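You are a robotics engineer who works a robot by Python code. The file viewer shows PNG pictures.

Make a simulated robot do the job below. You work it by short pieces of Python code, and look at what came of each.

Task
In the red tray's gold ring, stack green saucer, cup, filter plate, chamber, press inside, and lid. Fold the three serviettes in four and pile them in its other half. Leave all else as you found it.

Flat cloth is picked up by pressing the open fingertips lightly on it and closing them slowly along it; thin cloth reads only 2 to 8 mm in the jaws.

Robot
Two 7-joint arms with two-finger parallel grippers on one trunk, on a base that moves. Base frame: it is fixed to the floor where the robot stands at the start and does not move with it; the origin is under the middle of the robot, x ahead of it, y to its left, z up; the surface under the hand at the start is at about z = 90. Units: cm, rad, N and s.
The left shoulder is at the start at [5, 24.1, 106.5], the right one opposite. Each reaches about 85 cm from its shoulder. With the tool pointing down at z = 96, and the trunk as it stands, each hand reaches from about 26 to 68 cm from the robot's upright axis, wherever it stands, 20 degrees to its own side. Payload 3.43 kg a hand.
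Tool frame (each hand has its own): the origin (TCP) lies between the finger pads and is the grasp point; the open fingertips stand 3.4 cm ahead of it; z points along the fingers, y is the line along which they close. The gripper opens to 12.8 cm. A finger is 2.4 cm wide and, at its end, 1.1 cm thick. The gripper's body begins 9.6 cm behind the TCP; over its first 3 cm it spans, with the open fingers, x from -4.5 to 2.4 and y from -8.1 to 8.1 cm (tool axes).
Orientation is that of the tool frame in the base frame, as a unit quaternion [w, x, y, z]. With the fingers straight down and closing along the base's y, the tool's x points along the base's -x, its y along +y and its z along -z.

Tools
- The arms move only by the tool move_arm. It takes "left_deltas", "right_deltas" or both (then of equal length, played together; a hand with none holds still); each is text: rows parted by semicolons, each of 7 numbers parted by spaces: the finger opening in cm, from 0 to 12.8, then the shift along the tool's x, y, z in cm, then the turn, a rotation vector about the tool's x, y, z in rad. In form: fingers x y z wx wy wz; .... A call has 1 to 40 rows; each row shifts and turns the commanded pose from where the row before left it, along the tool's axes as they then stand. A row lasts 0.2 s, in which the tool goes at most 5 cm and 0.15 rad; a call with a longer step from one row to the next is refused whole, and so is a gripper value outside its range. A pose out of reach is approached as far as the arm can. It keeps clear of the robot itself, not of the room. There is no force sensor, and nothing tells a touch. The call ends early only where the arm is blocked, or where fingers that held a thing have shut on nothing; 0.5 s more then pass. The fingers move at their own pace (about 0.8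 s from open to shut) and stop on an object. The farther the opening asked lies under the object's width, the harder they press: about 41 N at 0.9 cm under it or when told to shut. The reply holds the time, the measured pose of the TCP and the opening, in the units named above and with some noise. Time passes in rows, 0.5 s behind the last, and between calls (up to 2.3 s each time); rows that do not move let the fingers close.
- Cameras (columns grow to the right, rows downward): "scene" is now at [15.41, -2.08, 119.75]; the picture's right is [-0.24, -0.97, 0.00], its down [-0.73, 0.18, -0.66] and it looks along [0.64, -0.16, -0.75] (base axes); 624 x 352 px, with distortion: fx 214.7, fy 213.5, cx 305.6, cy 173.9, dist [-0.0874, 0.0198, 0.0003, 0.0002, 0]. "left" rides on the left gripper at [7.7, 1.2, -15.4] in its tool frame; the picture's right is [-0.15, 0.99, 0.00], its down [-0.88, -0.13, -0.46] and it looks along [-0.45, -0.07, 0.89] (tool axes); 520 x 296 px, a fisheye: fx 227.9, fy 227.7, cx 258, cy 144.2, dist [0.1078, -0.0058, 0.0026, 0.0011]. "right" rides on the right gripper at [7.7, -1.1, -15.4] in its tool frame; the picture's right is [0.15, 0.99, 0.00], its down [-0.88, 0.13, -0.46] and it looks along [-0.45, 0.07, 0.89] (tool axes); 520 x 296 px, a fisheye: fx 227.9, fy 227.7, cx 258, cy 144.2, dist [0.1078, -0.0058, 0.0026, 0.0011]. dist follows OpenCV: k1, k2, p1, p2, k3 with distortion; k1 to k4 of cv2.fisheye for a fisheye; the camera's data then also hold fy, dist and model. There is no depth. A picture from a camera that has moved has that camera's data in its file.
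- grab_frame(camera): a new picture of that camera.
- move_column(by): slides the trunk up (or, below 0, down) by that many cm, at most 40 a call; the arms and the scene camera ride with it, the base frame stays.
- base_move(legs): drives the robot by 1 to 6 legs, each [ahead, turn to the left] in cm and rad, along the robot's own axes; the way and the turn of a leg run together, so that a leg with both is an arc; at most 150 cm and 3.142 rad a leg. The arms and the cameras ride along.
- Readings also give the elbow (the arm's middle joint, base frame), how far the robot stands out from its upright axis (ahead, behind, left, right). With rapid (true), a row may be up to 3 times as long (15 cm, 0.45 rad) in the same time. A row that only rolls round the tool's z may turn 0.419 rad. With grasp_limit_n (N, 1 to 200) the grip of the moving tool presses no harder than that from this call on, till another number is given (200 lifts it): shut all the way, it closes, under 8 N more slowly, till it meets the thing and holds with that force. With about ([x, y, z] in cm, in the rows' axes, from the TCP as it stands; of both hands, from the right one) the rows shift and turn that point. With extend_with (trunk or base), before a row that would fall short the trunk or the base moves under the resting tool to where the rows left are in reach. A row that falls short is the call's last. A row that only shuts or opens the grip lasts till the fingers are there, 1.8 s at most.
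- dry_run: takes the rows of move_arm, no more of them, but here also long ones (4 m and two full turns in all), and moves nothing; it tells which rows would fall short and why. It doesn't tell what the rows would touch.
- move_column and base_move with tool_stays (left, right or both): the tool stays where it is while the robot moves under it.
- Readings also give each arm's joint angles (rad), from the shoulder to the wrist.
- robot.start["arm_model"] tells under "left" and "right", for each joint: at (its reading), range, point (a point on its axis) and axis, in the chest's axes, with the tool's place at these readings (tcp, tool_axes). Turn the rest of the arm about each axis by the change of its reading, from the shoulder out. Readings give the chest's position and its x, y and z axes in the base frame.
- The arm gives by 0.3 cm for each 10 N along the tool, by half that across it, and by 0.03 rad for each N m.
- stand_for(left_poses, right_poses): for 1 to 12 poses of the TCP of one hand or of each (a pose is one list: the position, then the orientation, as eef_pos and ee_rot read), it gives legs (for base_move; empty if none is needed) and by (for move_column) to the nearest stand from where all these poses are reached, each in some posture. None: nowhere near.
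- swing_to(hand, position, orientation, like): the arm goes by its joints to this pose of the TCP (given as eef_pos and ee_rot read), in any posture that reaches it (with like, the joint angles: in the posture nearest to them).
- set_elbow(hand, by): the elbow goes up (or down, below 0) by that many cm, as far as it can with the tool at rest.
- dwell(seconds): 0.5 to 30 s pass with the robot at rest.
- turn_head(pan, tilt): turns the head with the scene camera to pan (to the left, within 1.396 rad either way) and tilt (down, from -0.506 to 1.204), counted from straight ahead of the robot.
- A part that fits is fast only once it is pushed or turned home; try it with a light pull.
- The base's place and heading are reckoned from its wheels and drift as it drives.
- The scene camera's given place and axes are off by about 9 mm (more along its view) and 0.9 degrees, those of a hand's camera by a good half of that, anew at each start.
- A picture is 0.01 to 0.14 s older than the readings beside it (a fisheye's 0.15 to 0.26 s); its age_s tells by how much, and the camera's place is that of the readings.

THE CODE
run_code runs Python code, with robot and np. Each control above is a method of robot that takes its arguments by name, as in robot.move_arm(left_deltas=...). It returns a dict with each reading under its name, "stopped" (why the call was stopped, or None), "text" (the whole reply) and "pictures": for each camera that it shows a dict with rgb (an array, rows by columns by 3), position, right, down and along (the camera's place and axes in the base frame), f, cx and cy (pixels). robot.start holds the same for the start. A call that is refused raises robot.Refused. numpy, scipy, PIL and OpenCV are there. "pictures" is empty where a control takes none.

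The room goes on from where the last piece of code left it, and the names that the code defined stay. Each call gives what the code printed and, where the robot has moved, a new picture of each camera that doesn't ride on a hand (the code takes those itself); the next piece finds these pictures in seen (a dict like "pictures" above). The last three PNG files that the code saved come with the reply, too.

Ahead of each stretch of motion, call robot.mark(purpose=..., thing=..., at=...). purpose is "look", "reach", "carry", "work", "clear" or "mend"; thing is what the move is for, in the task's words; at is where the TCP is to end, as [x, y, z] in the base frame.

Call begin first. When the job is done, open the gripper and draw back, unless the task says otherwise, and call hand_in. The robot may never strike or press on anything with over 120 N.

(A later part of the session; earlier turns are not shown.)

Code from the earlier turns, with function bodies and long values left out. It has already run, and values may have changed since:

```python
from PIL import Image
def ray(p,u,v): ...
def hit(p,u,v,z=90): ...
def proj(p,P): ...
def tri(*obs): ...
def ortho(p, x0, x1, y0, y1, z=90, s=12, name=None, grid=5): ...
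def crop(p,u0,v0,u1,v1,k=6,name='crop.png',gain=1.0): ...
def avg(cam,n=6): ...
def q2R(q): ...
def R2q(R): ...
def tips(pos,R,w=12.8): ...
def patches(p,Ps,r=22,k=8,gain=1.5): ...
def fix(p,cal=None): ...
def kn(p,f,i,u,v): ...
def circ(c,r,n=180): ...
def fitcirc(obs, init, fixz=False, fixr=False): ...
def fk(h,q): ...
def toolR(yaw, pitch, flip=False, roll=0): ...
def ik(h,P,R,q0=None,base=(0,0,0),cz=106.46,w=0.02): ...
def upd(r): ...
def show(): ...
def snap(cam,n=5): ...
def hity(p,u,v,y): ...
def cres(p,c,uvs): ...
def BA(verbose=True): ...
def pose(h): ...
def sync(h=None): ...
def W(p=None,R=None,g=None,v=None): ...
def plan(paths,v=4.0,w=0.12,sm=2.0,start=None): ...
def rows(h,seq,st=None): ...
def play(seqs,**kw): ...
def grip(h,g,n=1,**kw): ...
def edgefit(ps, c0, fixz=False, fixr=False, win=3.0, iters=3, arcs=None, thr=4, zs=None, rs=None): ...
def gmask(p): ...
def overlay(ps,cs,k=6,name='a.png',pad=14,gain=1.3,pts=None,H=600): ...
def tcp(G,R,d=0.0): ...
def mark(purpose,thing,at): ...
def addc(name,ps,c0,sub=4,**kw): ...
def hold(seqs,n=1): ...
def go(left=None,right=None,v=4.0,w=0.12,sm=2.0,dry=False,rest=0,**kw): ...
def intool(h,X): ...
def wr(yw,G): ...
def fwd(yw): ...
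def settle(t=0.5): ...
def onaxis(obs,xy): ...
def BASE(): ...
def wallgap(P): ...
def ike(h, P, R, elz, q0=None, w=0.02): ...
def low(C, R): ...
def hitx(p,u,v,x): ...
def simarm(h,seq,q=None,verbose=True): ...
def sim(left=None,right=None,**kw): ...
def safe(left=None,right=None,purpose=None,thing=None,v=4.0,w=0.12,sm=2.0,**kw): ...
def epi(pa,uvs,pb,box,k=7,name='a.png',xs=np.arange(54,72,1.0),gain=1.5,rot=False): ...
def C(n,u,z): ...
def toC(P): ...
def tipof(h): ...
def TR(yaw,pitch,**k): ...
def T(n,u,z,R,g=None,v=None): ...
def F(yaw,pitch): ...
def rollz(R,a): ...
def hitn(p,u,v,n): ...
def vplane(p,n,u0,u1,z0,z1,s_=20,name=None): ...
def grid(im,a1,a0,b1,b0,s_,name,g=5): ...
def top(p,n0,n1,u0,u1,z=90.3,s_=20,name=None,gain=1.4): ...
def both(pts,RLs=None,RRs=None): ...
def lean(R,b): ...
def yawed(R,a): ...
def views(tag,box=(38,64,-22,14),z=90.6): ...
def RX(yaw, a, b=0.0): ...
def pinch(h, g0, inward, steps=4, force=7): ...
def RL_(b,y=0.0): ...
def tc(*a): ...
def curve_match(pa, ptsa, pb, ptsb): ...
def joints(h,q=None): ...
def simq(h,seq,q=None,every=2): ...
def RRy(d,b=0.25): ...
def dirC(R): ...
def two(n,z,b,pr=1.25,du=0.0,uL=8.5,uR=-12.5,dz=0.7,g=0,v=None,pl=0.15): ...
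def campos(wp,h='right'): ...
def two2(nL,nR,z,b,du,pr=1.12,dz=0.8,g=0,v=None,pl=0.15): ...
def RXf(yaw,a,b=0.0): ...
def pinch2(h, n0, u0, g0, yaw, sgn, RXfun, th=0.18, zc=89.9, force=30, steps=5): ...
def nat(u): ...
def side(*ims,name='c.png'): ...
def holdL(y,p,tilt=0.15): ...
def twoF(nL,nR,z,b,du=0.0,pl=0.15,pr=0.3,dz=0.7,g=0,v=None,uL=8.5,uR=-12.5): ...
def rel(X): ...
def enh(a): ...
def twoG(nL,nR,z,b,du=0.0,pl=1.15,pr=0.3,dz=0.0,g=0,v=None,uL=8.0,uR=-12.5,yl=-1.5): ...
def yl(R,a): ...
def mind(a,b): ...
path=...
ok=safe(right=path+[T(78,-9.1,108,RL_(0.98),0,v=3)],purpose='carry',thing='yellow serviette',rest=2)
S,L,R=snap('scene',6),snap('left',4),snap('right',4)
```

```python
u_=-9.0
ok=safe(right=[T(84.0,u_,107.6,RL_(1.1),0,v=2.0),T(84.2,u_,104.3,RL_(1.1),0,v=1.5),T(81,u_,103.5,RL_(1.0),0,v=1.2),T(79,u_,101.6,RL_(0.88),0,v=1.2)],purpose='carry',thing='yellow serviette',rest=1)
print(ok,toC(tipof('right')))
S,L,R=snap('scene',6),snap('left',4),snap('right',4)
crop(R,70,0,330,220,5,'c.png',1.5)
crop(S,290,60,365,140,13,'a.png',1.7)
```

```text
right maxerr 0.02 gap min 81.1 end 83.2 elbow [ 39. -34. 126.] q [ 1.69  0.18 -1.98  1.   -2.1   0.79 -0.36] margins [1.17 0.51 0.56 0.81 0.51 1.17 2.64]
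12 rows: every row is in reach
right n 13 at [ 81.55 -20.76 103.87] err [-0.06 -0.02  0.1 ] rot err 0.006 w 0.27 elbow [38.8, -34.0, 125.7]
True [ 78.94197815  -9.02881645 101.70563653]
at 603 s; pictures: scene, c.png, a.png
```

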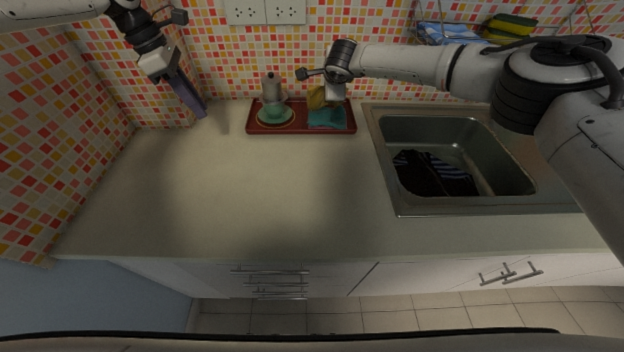

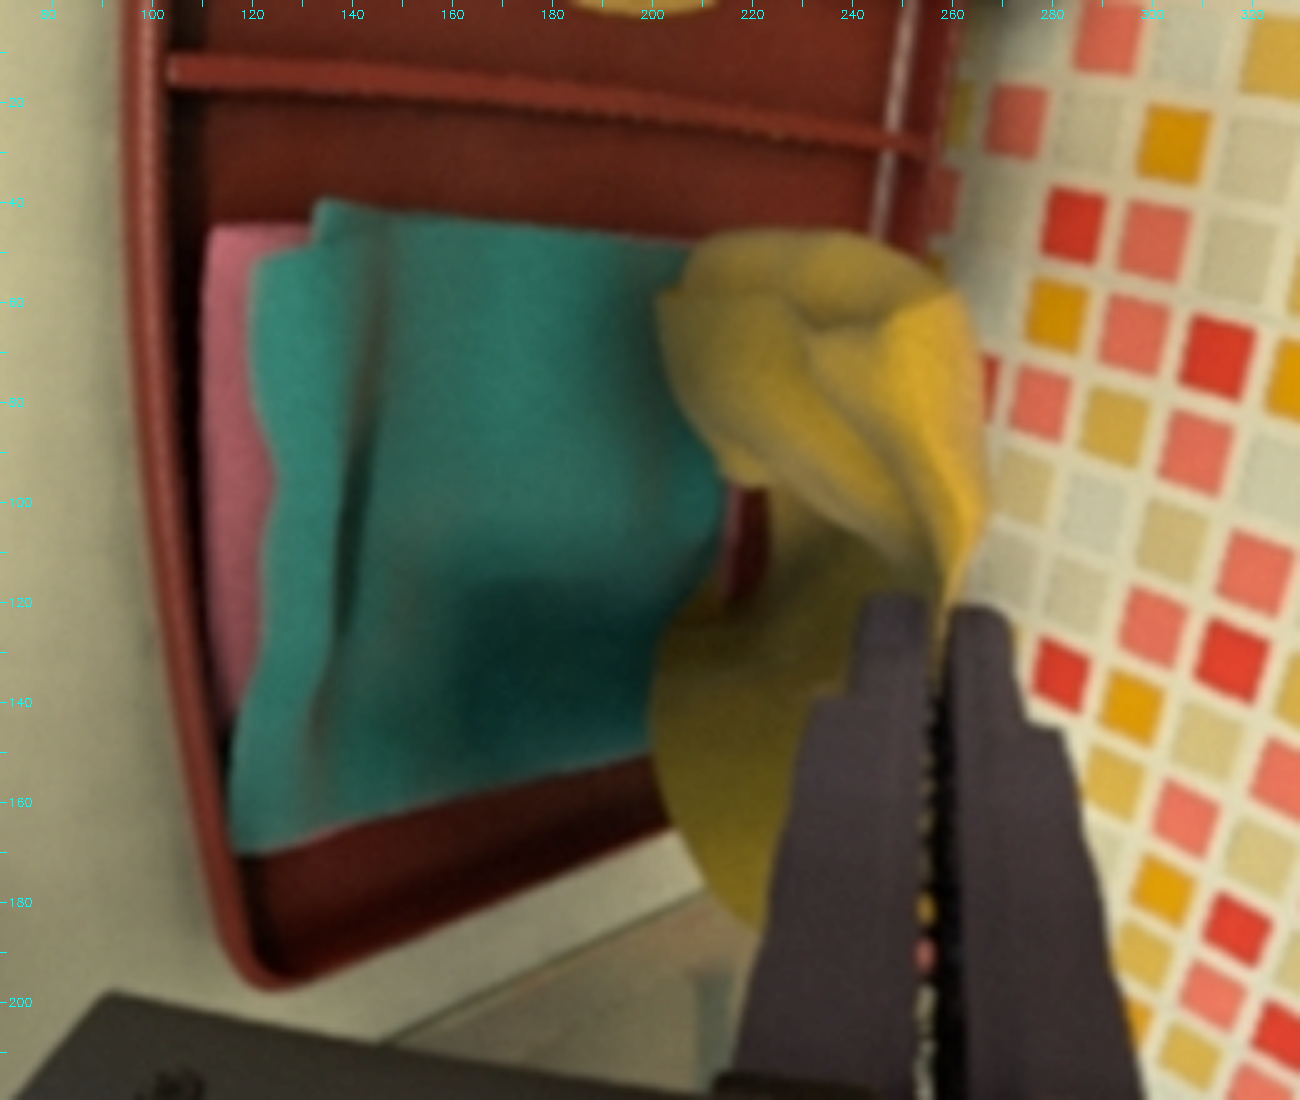

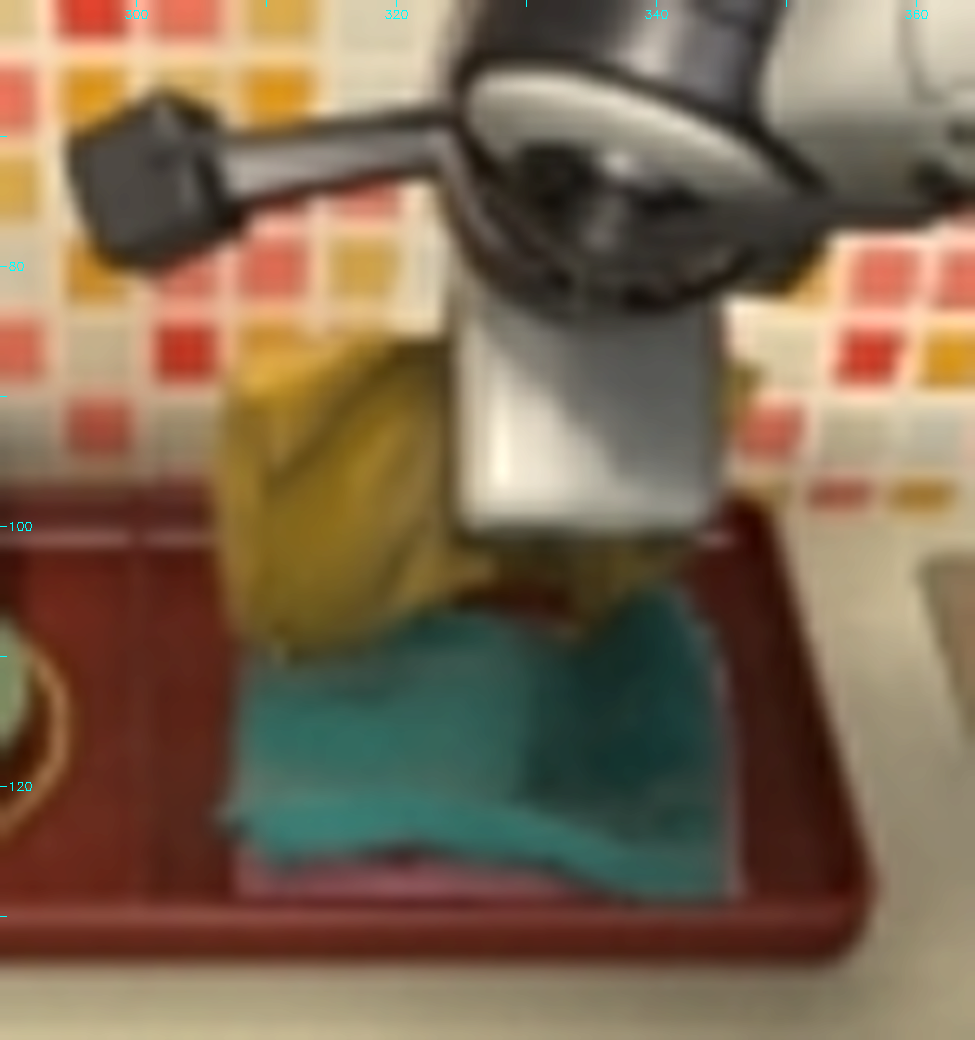

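```python
ok=safe(right=[T(76.4,u_,99.4,RL_(0.72),0,v=1.2),T(73.8,u_,96.8,RL_(0.58),0,v=1.2)],purpose='carry',thing='yellow serviette',rest=1)
print(ok,toC(tipof('right')))
S,L,R=snap('scene',6),snap('left',4),snap('right',4)
crop(R,150,0,410,220,5,'c.png',1.5)
crop(S,290,70,365,145,13,'a.png',1.7)
Image.fromarray(np.hstack([top(p,64,94,-22,6,92.5,28) for p in (S,R)])).save('b.png')
```

```text
right maxerr 0.01 gap min 82.9 end 82.9 elbow [ 39. -34. 125.] q [ 1.65  0.17 -1.89  0.94 -1.79  0.97 -0.65] margins [1.29 0.57 0.61 0.91 0.77 1.03 2.35]
8 rows: every row is in reach
right n 9 at [ 77.21 -20.17  99.8 ] err [ 0.   -0.02  0.16] rot err 0.005 w 0.27 elbow [38.9, -33.6, 124.8]
True [73.80987463 -9.02436669 96.96040038]
at 605 s; pictures: scene, c.png, a.png, b.png
```

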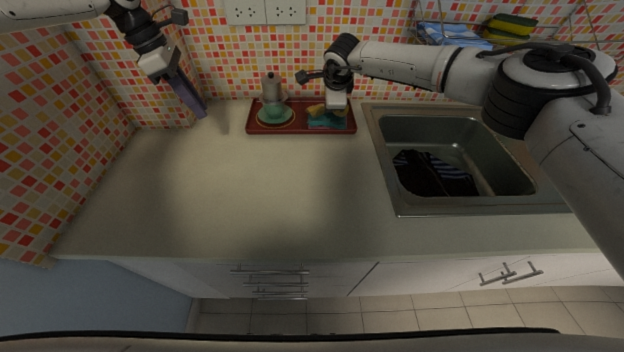

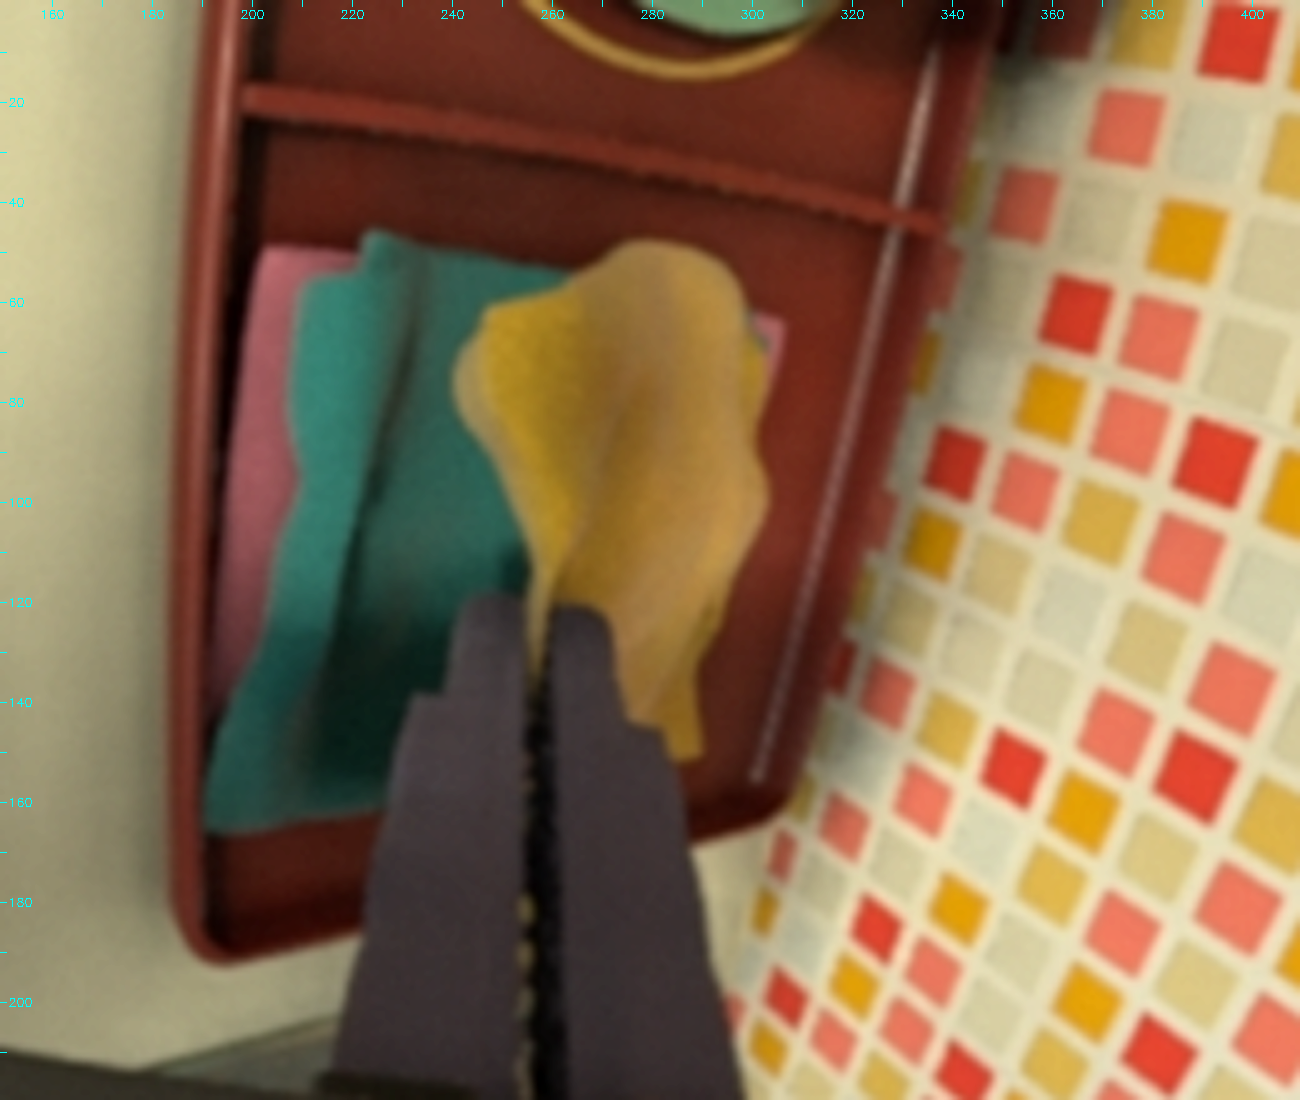

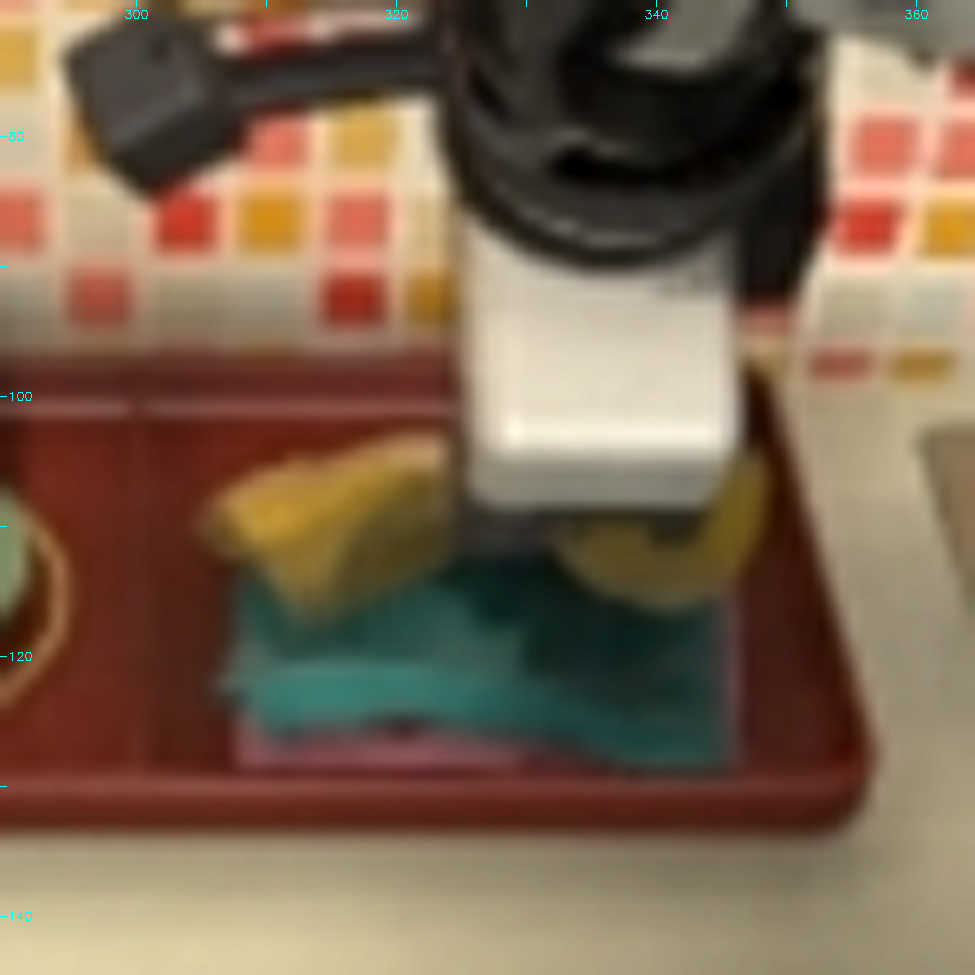

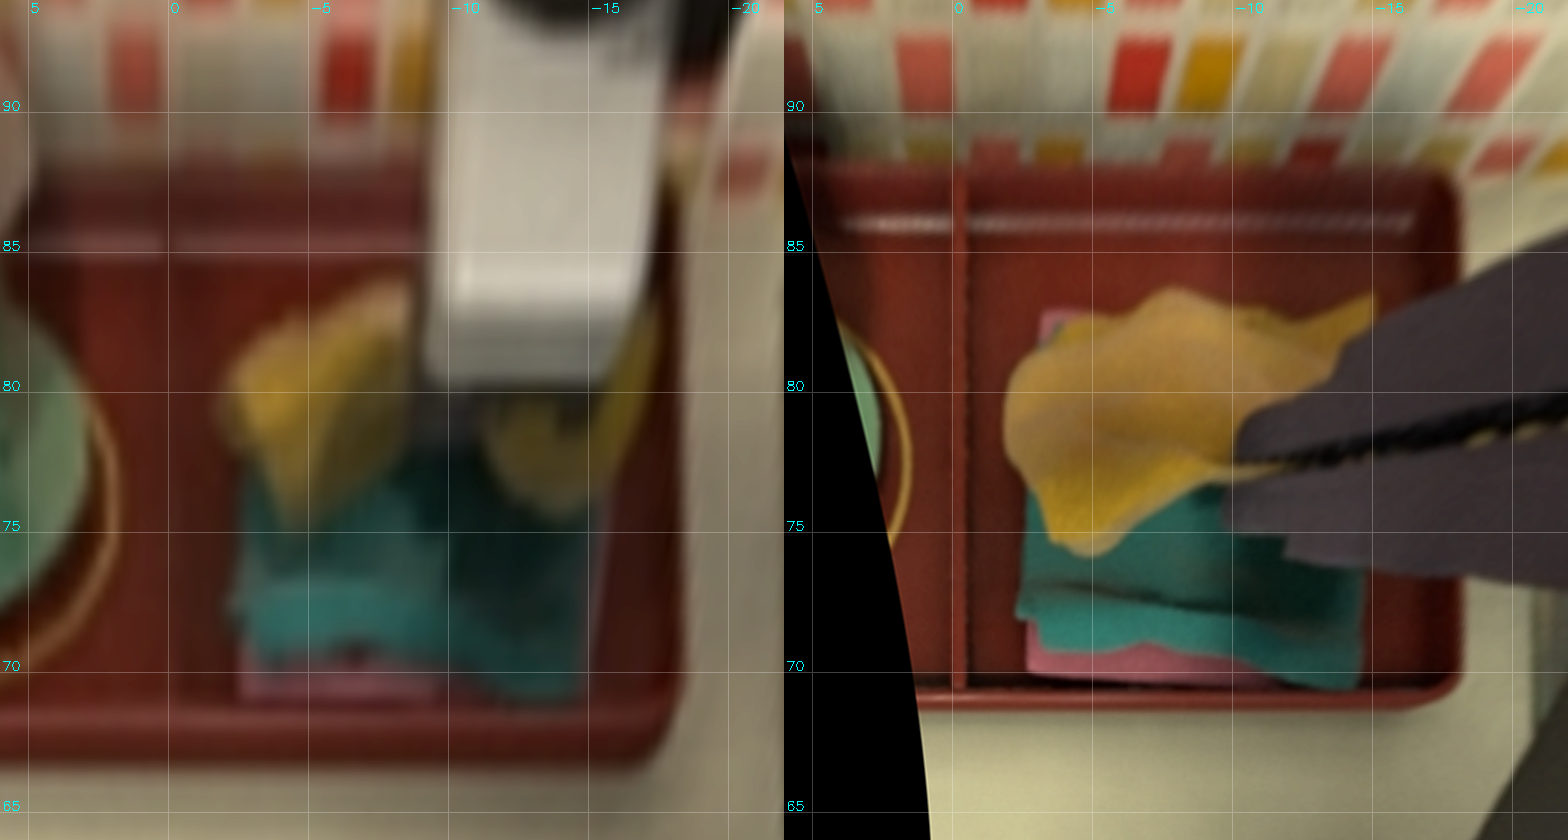

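```python
for nme,a,b in [('droop L',(313,117),(241,76)),('corner L',(309.5,113),(247,61)),('bulge L',(305,109.5),(280,48)),('far mid',(321,103),(303,100)),('teal near L',(306.5,122.5),(224,46))]:
    X,e=tri((S,*a),(R,*b));print(nme,toC(X).round(1),e)
crop(R,220,35,320,165,9,'c.png',1.6)
crop(S,298,95,355,135,22,'a.png',2.0)
```

```text
droop L [73.3 -4.5 94. ] [0.19, 0.19]
corner L [72.5 -3.1 96. ] [0.05, 0.05]
bulge L [76.9 -1.7 94.3] [0.02, 0.02]
far mid [83.2 -7.6 92.9] [0.01, 0.01]
teal near L [72.  -2.2 92.7] [0.04, 0.04]
at 605 s; pictures: c.png, a.png
```

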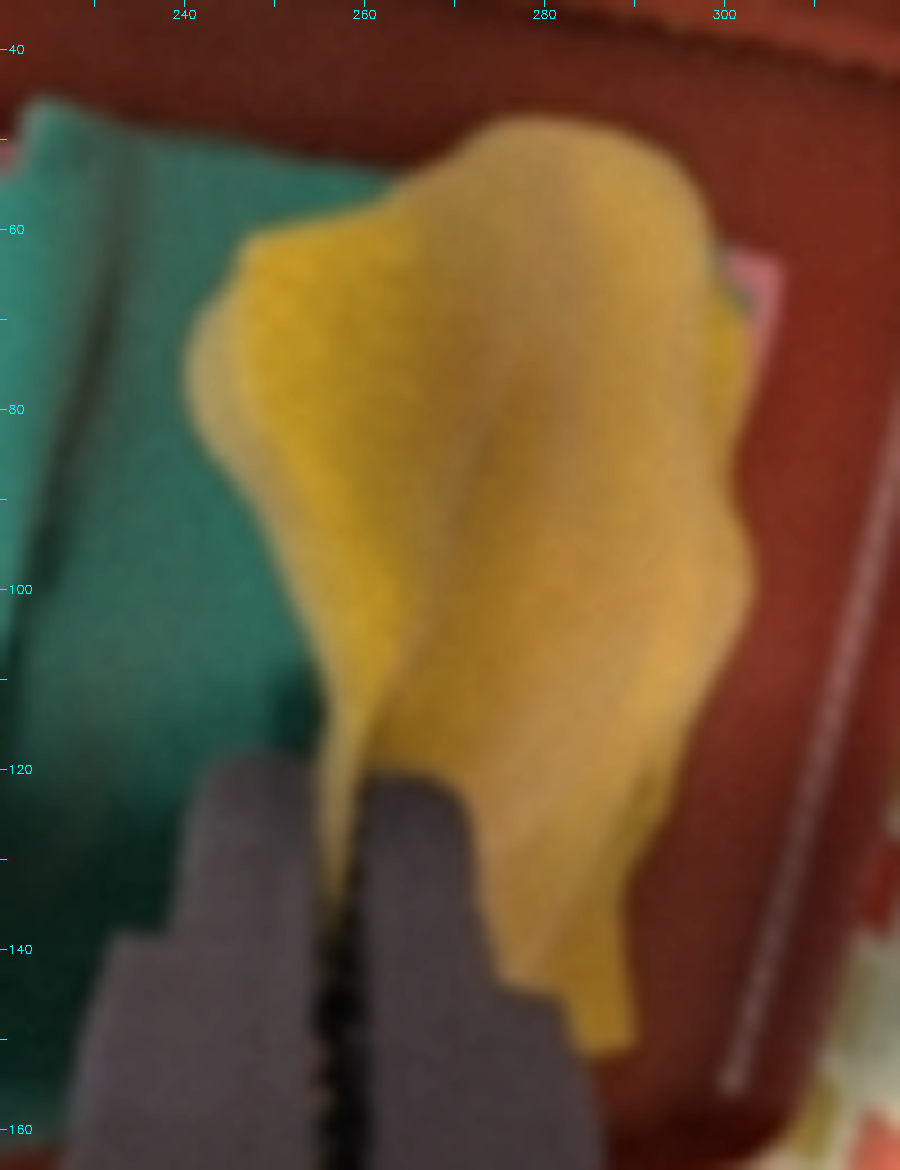

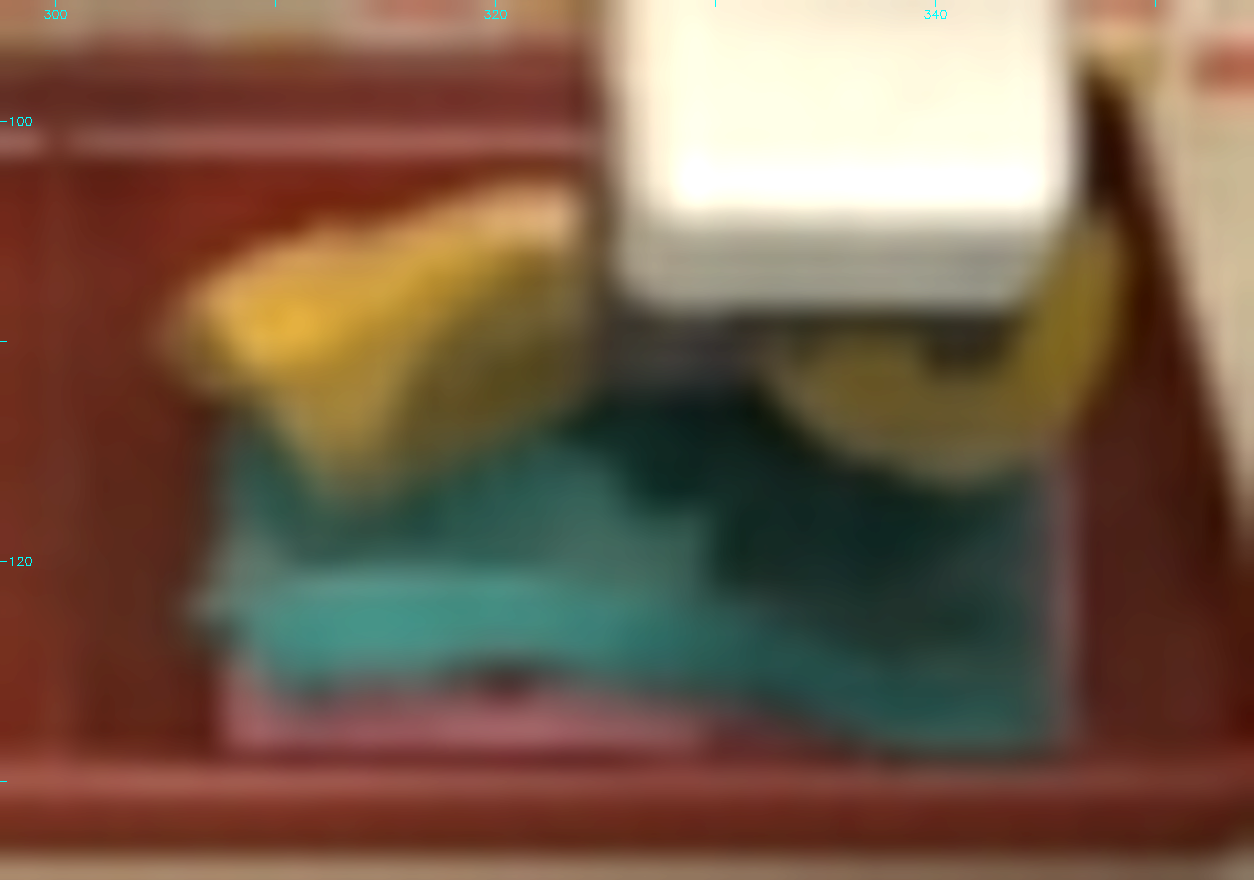

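```python
ok=safe(right=[T(72.4,u_,95.8,RL_(0.55),0,v=1.0),T(72.1,u_,94.2,RL_(0.55),0,v=1.0)],purpose='carry',thing='yellow serviette',rest=1)
print(ok,toC(tipof('right')))
S,L,R=snap('scene',6),snap('left',4),snap('right',4)
crop(R,170,0,410,220,5,'c.png',1.5)
crop(S,290,80,365,145,13,'a.png',1.7)
Image.fromarray(np.hstack([top(p,64,94,-22,6,93,28) for p in (S,R)])).save('b.png')
```

```text
right maxerr 0.01 gap min 83.0 end 83.6 elbow [ 39. -34. 124.] q [ 1.62  0.19 -1.9   1.   -1.81  0.97 -0.6 ] margins [1.32 0.57 0.66 0.91 1.05 1.02 2.36]
6 rows: every row is in reach
right n 7 at [ 75.65 -20.05  97.22] err [ 0.04 -0.12  0.12] rot err 0.008 w 0.27 elbow [38.8, -34.3, 124.0]
True [72.1645834  -9.11852349 94.3273104 ]
at 607 s; pictures: scene, c.png, a.png, b.png
```

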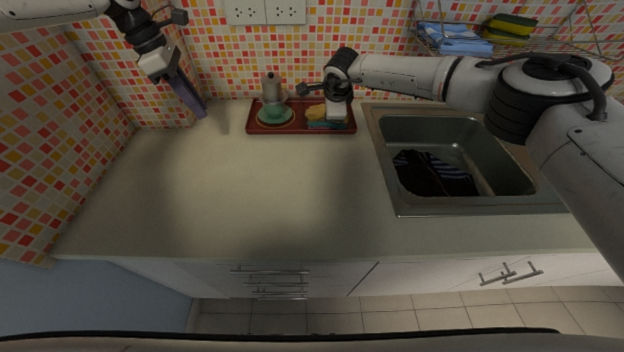

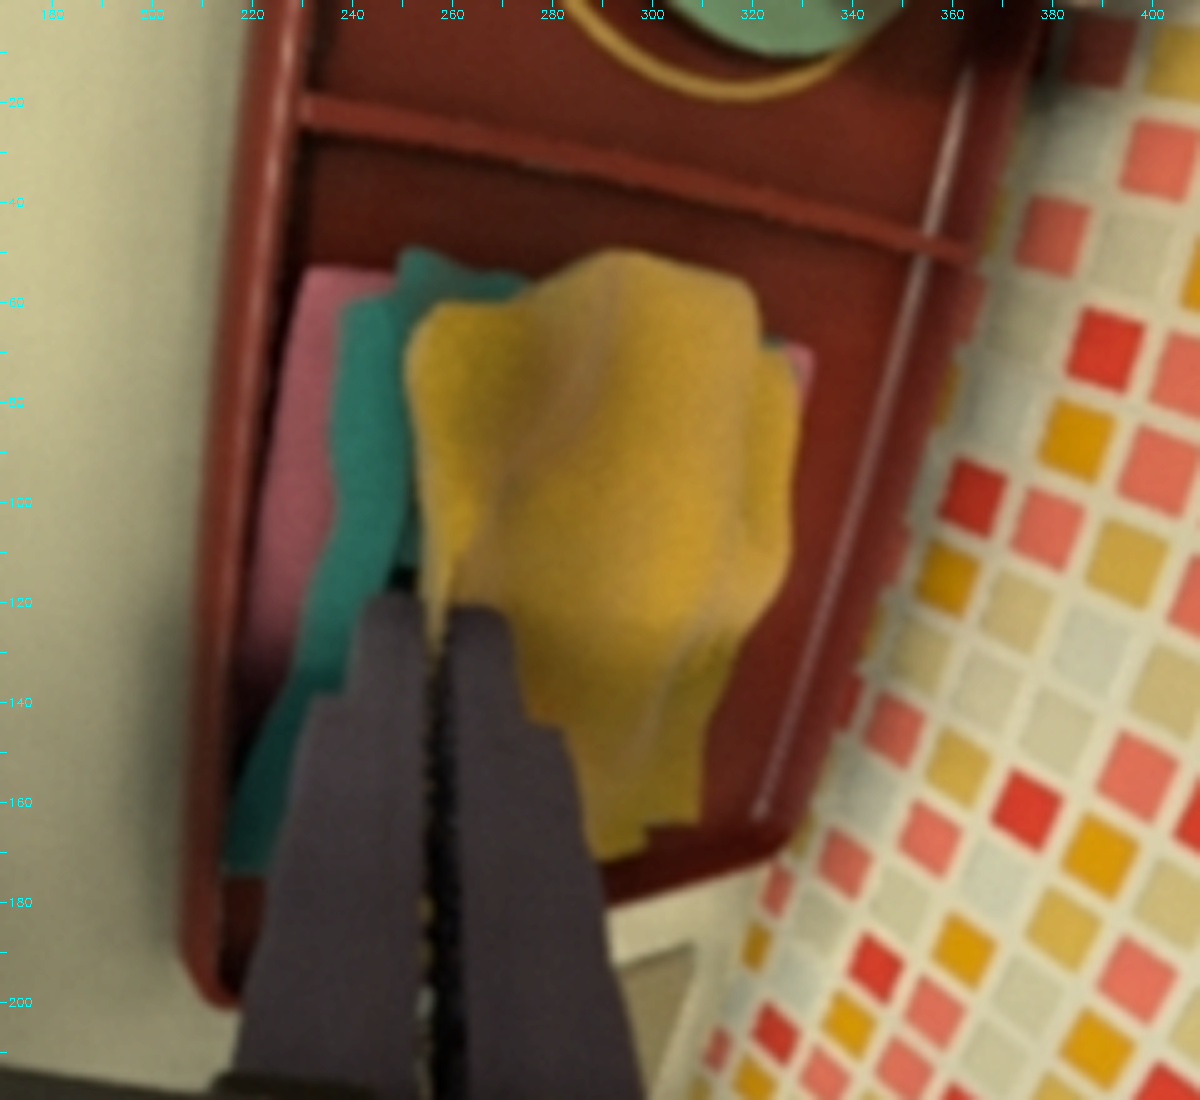

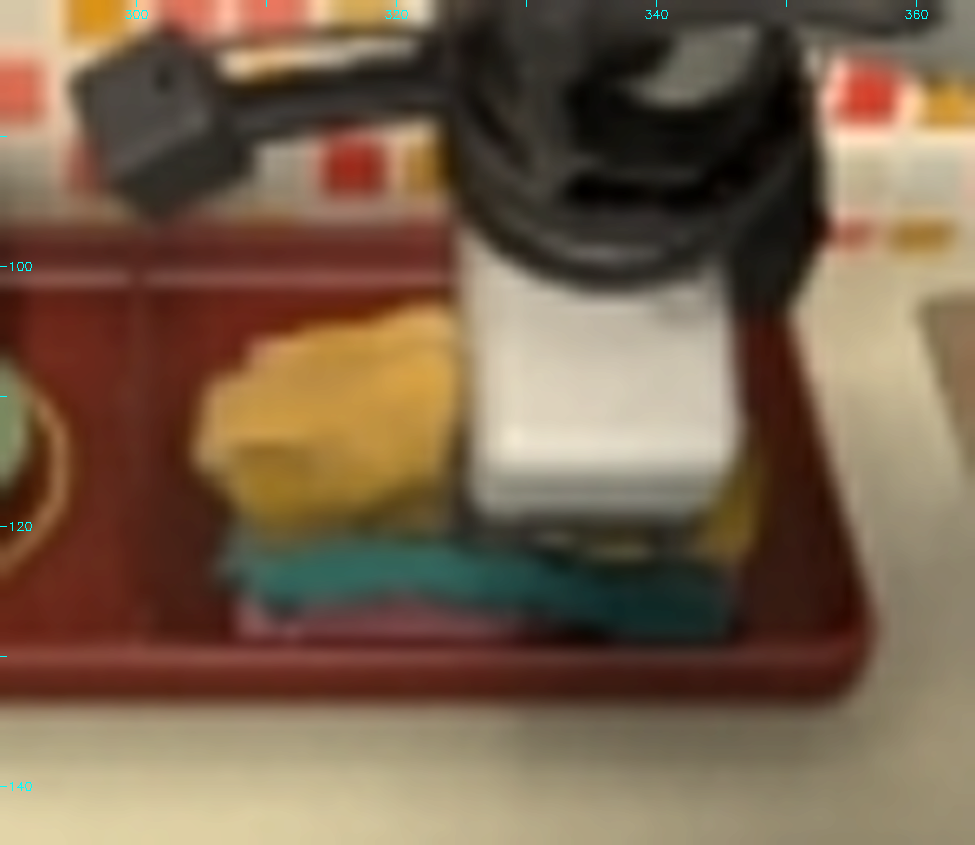

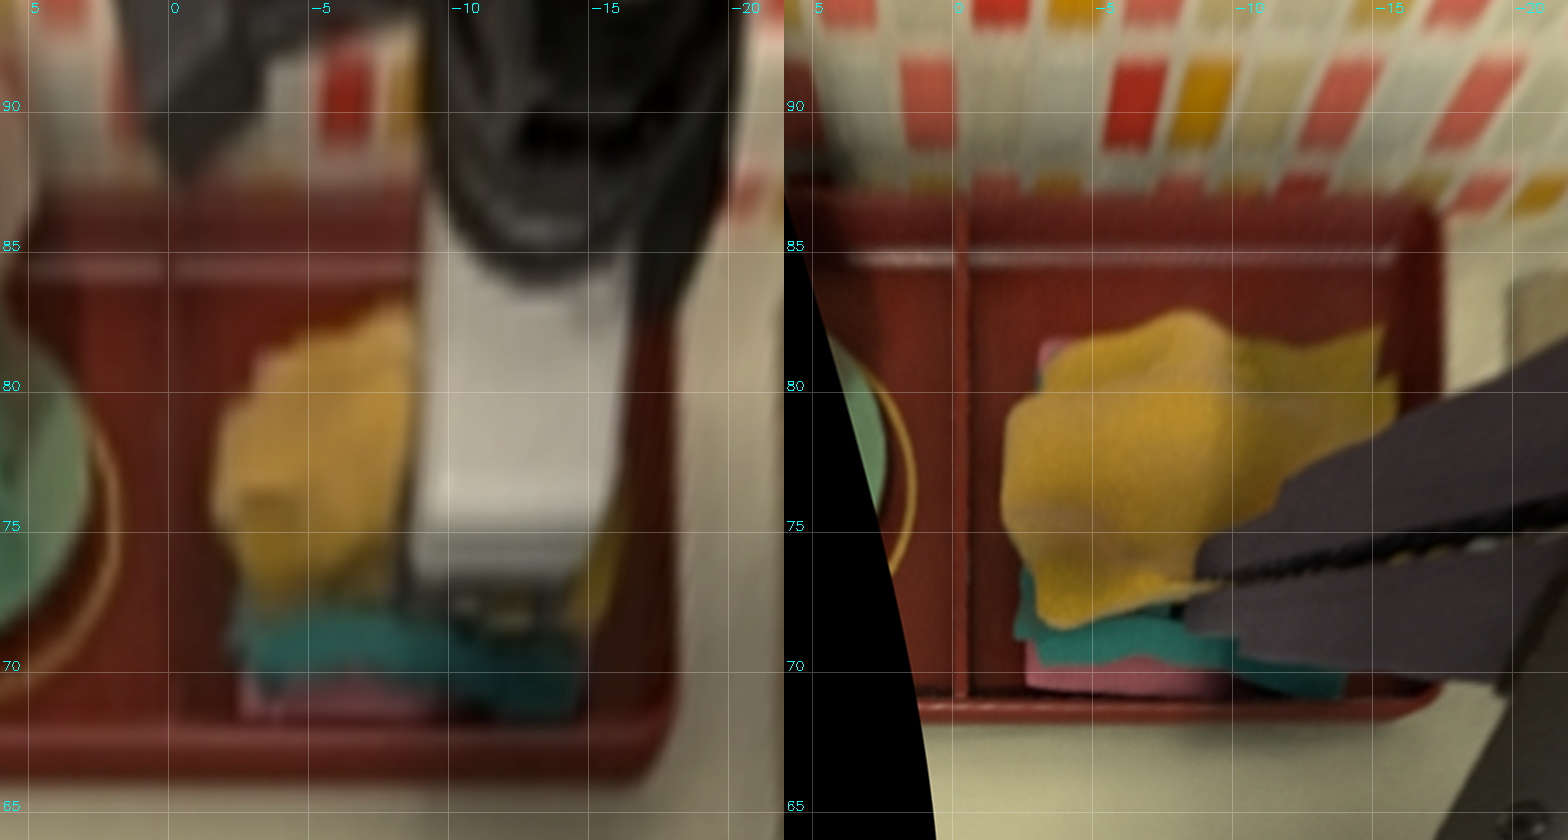

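```python
mark('clear','yellow serviette',T(67.5,-9.3,101,RL_(0.55))['p'])
grip('right',1.6,3,grasp_limit_n=200)
ok=safe(right=[T(70.6,u_,95.8,RL_(0.55),1.6,v=1.0),T(67.5,-9.3,101,RL_(0.55),1.6,v=2.0)],rest=1)
print(ok,toC(tipof('right')))
S,L,R=snap('scene',6),snap('left',4),snap('right',4)
crop(R,170,0,410,220,5,'c.png',1.5)
crop(S,290,80,365,145,13,'a.png',1.7)
Image.fromarray(np.hstack([top(p,64,94,-22,6,93,28) for p in (S,R)])).save('b.png')
```

```text
right n 3 at [ 75.56 -20.03  97.23] err [-0.05 -0.1   0.13] rot err 0.007 w 1.56 elbow [38.7, -34.4, 124.0]
right maxerr 0.03 gap min 83.8 end 87.6 elbow [ 37. -38. 129.] q [ 1.78  0.32 -1.88  1.32 -1.81  1.1  -0.47] margins [1.18 0.6  0.67 0.98 1.04 0.9  2.41]
8 rows: every row is in reach
right n 9 at [ 71.01 -19.7  104.  ] err [-0.   -0.08  0.1 ] rot err 0.007 w 1.56 elbow [36.8, -38.0, 129.2]
True [ 67.51887225  -9.38232928 101.10695766]
at 610 s; pictures: scene, c.png, a.png, b.png
```

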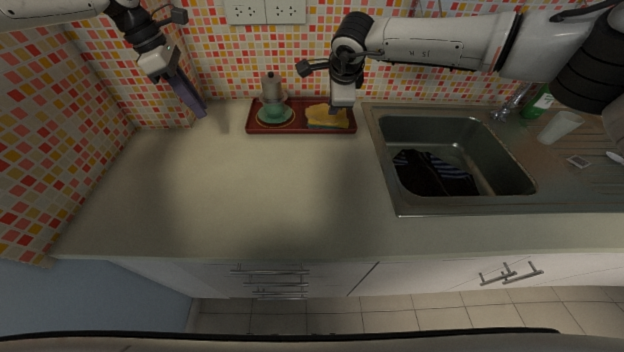

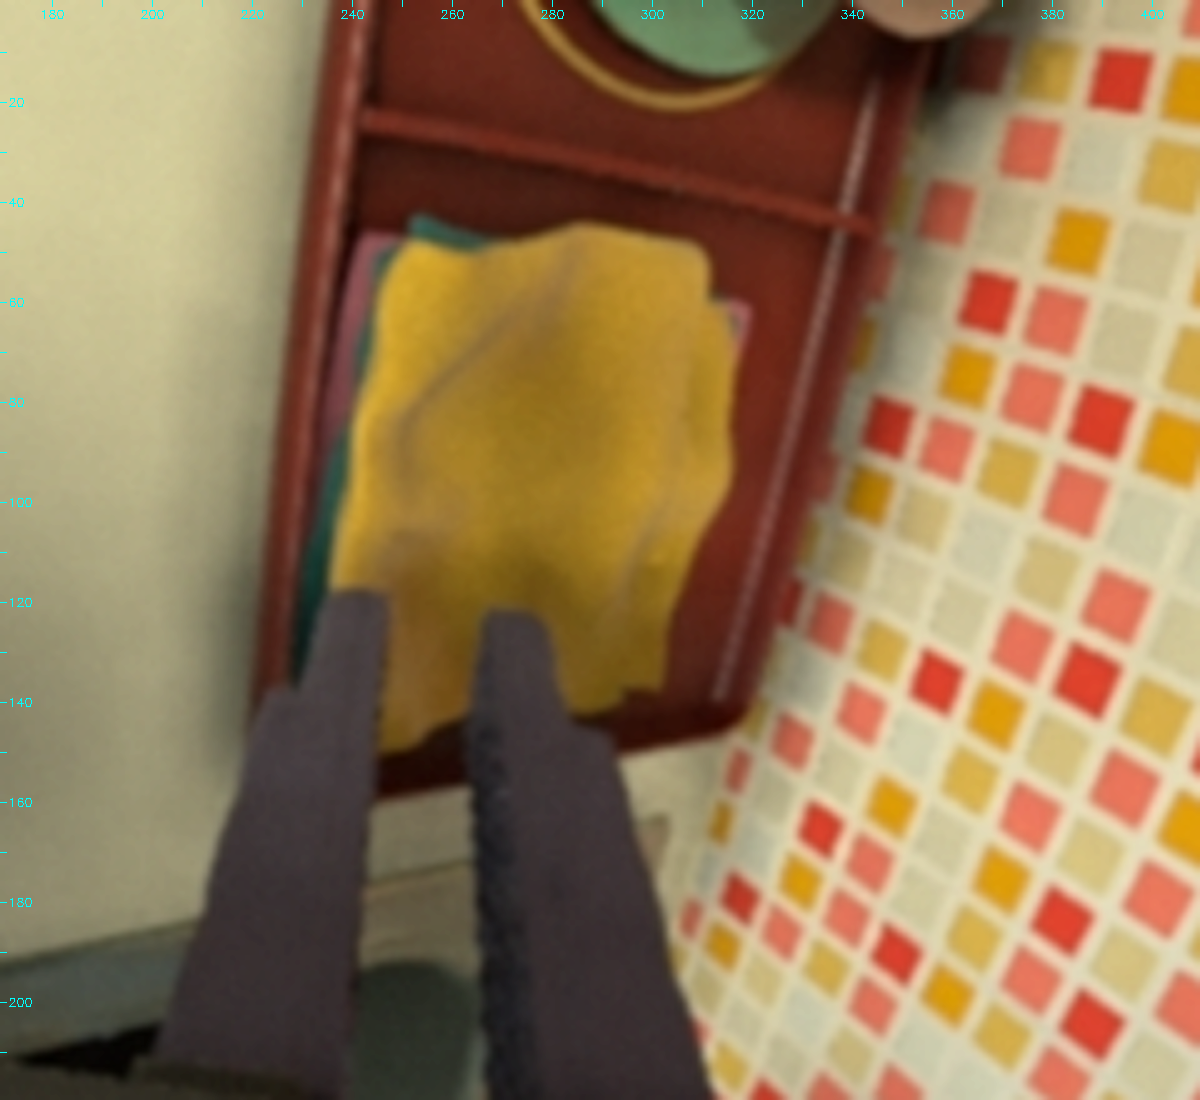

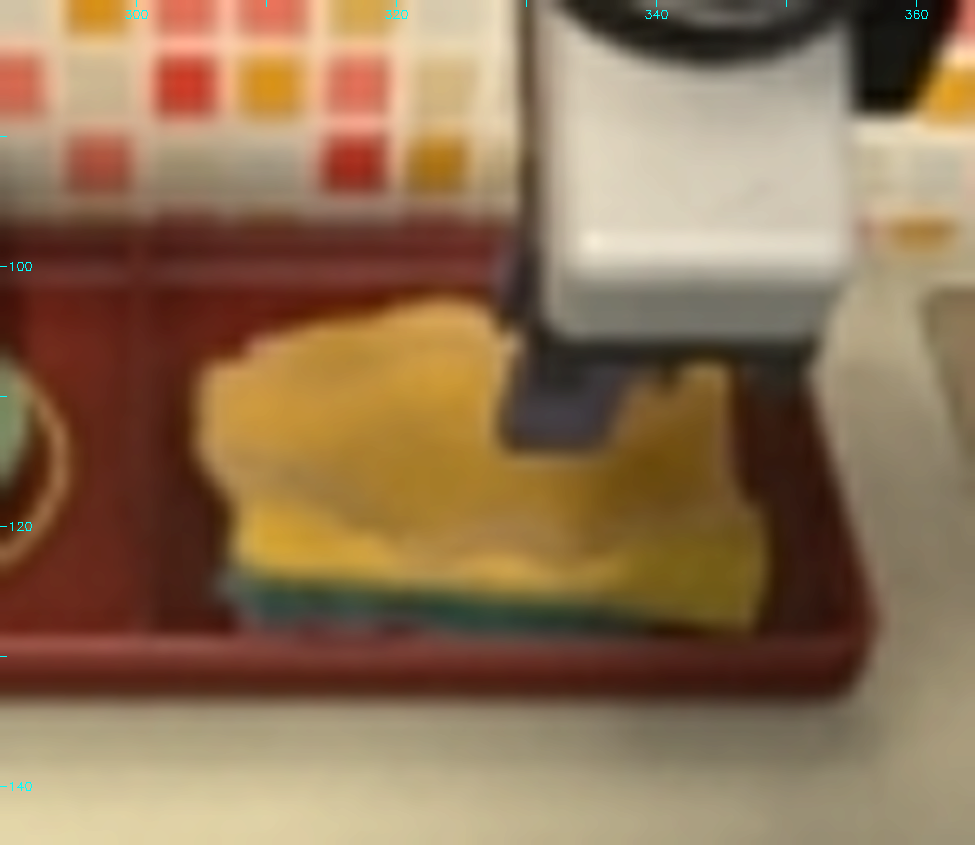

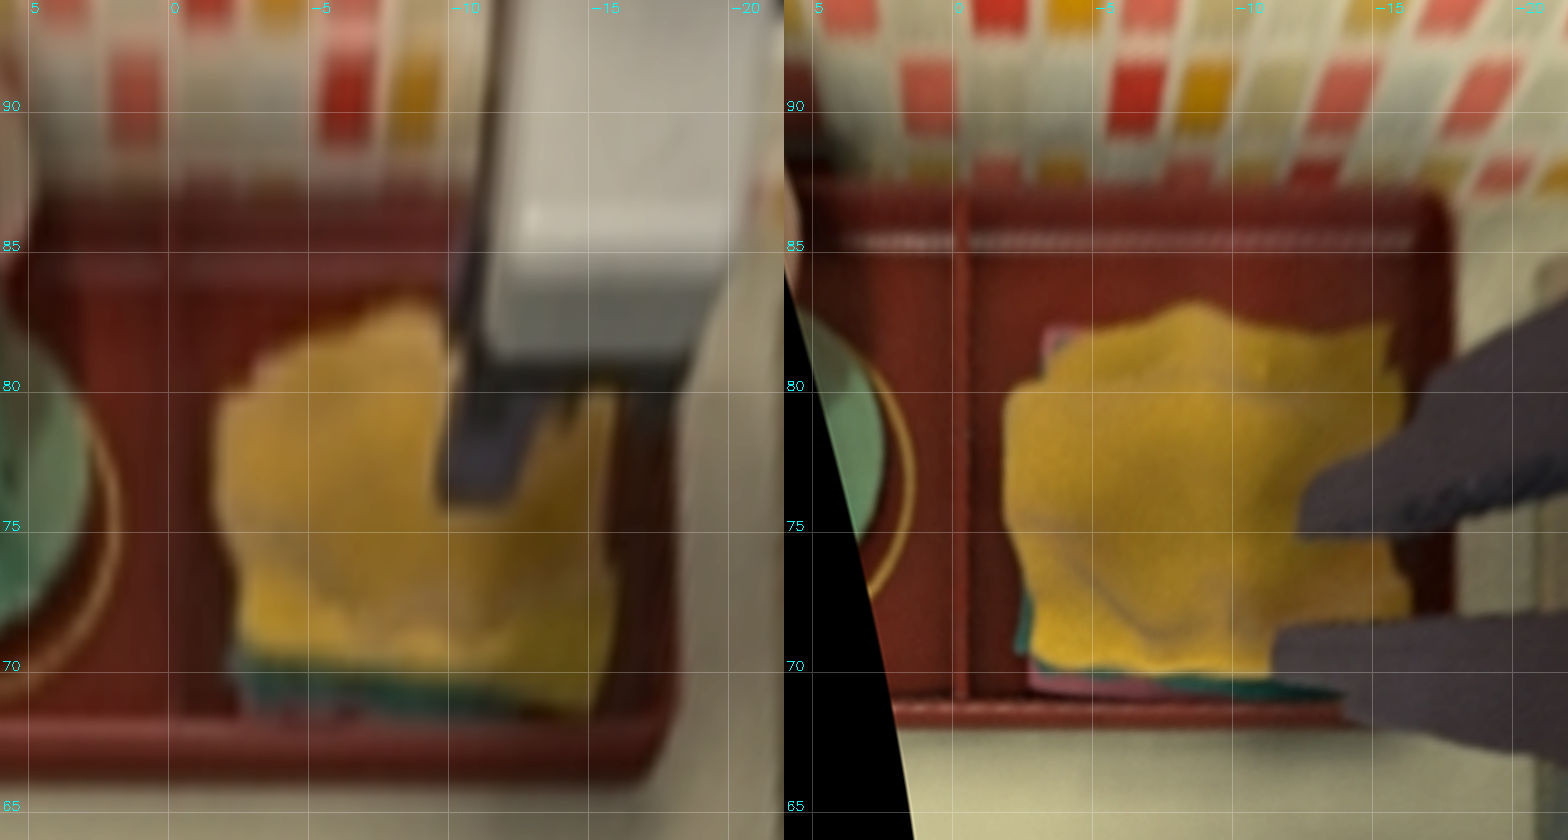

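```python
R=snap('right',12);S=snap('scene',12)
a=crop(R,225,30,335,160,9,None,1.3)
Image.fromarray(enh(a)).save('c.png')
a=crop(S,298,95,356,135,22,None,1.5)
Image.fromarray(enh(a)).save('a.png')
for nme,a,b in [('near L',(307.5,122.5),(250,48)),('top far L',(305.3,108.5),(310,50)),('far mid',(324,102.5),(315.5,95)),('bulge L',(304.5,114),(286,44.5))]:
    X,e=tri((S,*a),(R,*b));print(nme,toC(X).round(1),e)
```

```text
near L [69.8 -2.6 94.2] [0.16, 0.16]
top far L [80.8 -2.  92. ] [0.09, 0.09]
far mid [83.4 -8.6 92.8] [0.08, 0.08]
bulge L [74.9 -1.7 93.8] [0.15, 0.15]
at 610 s; pictures: c.png, a.png
```

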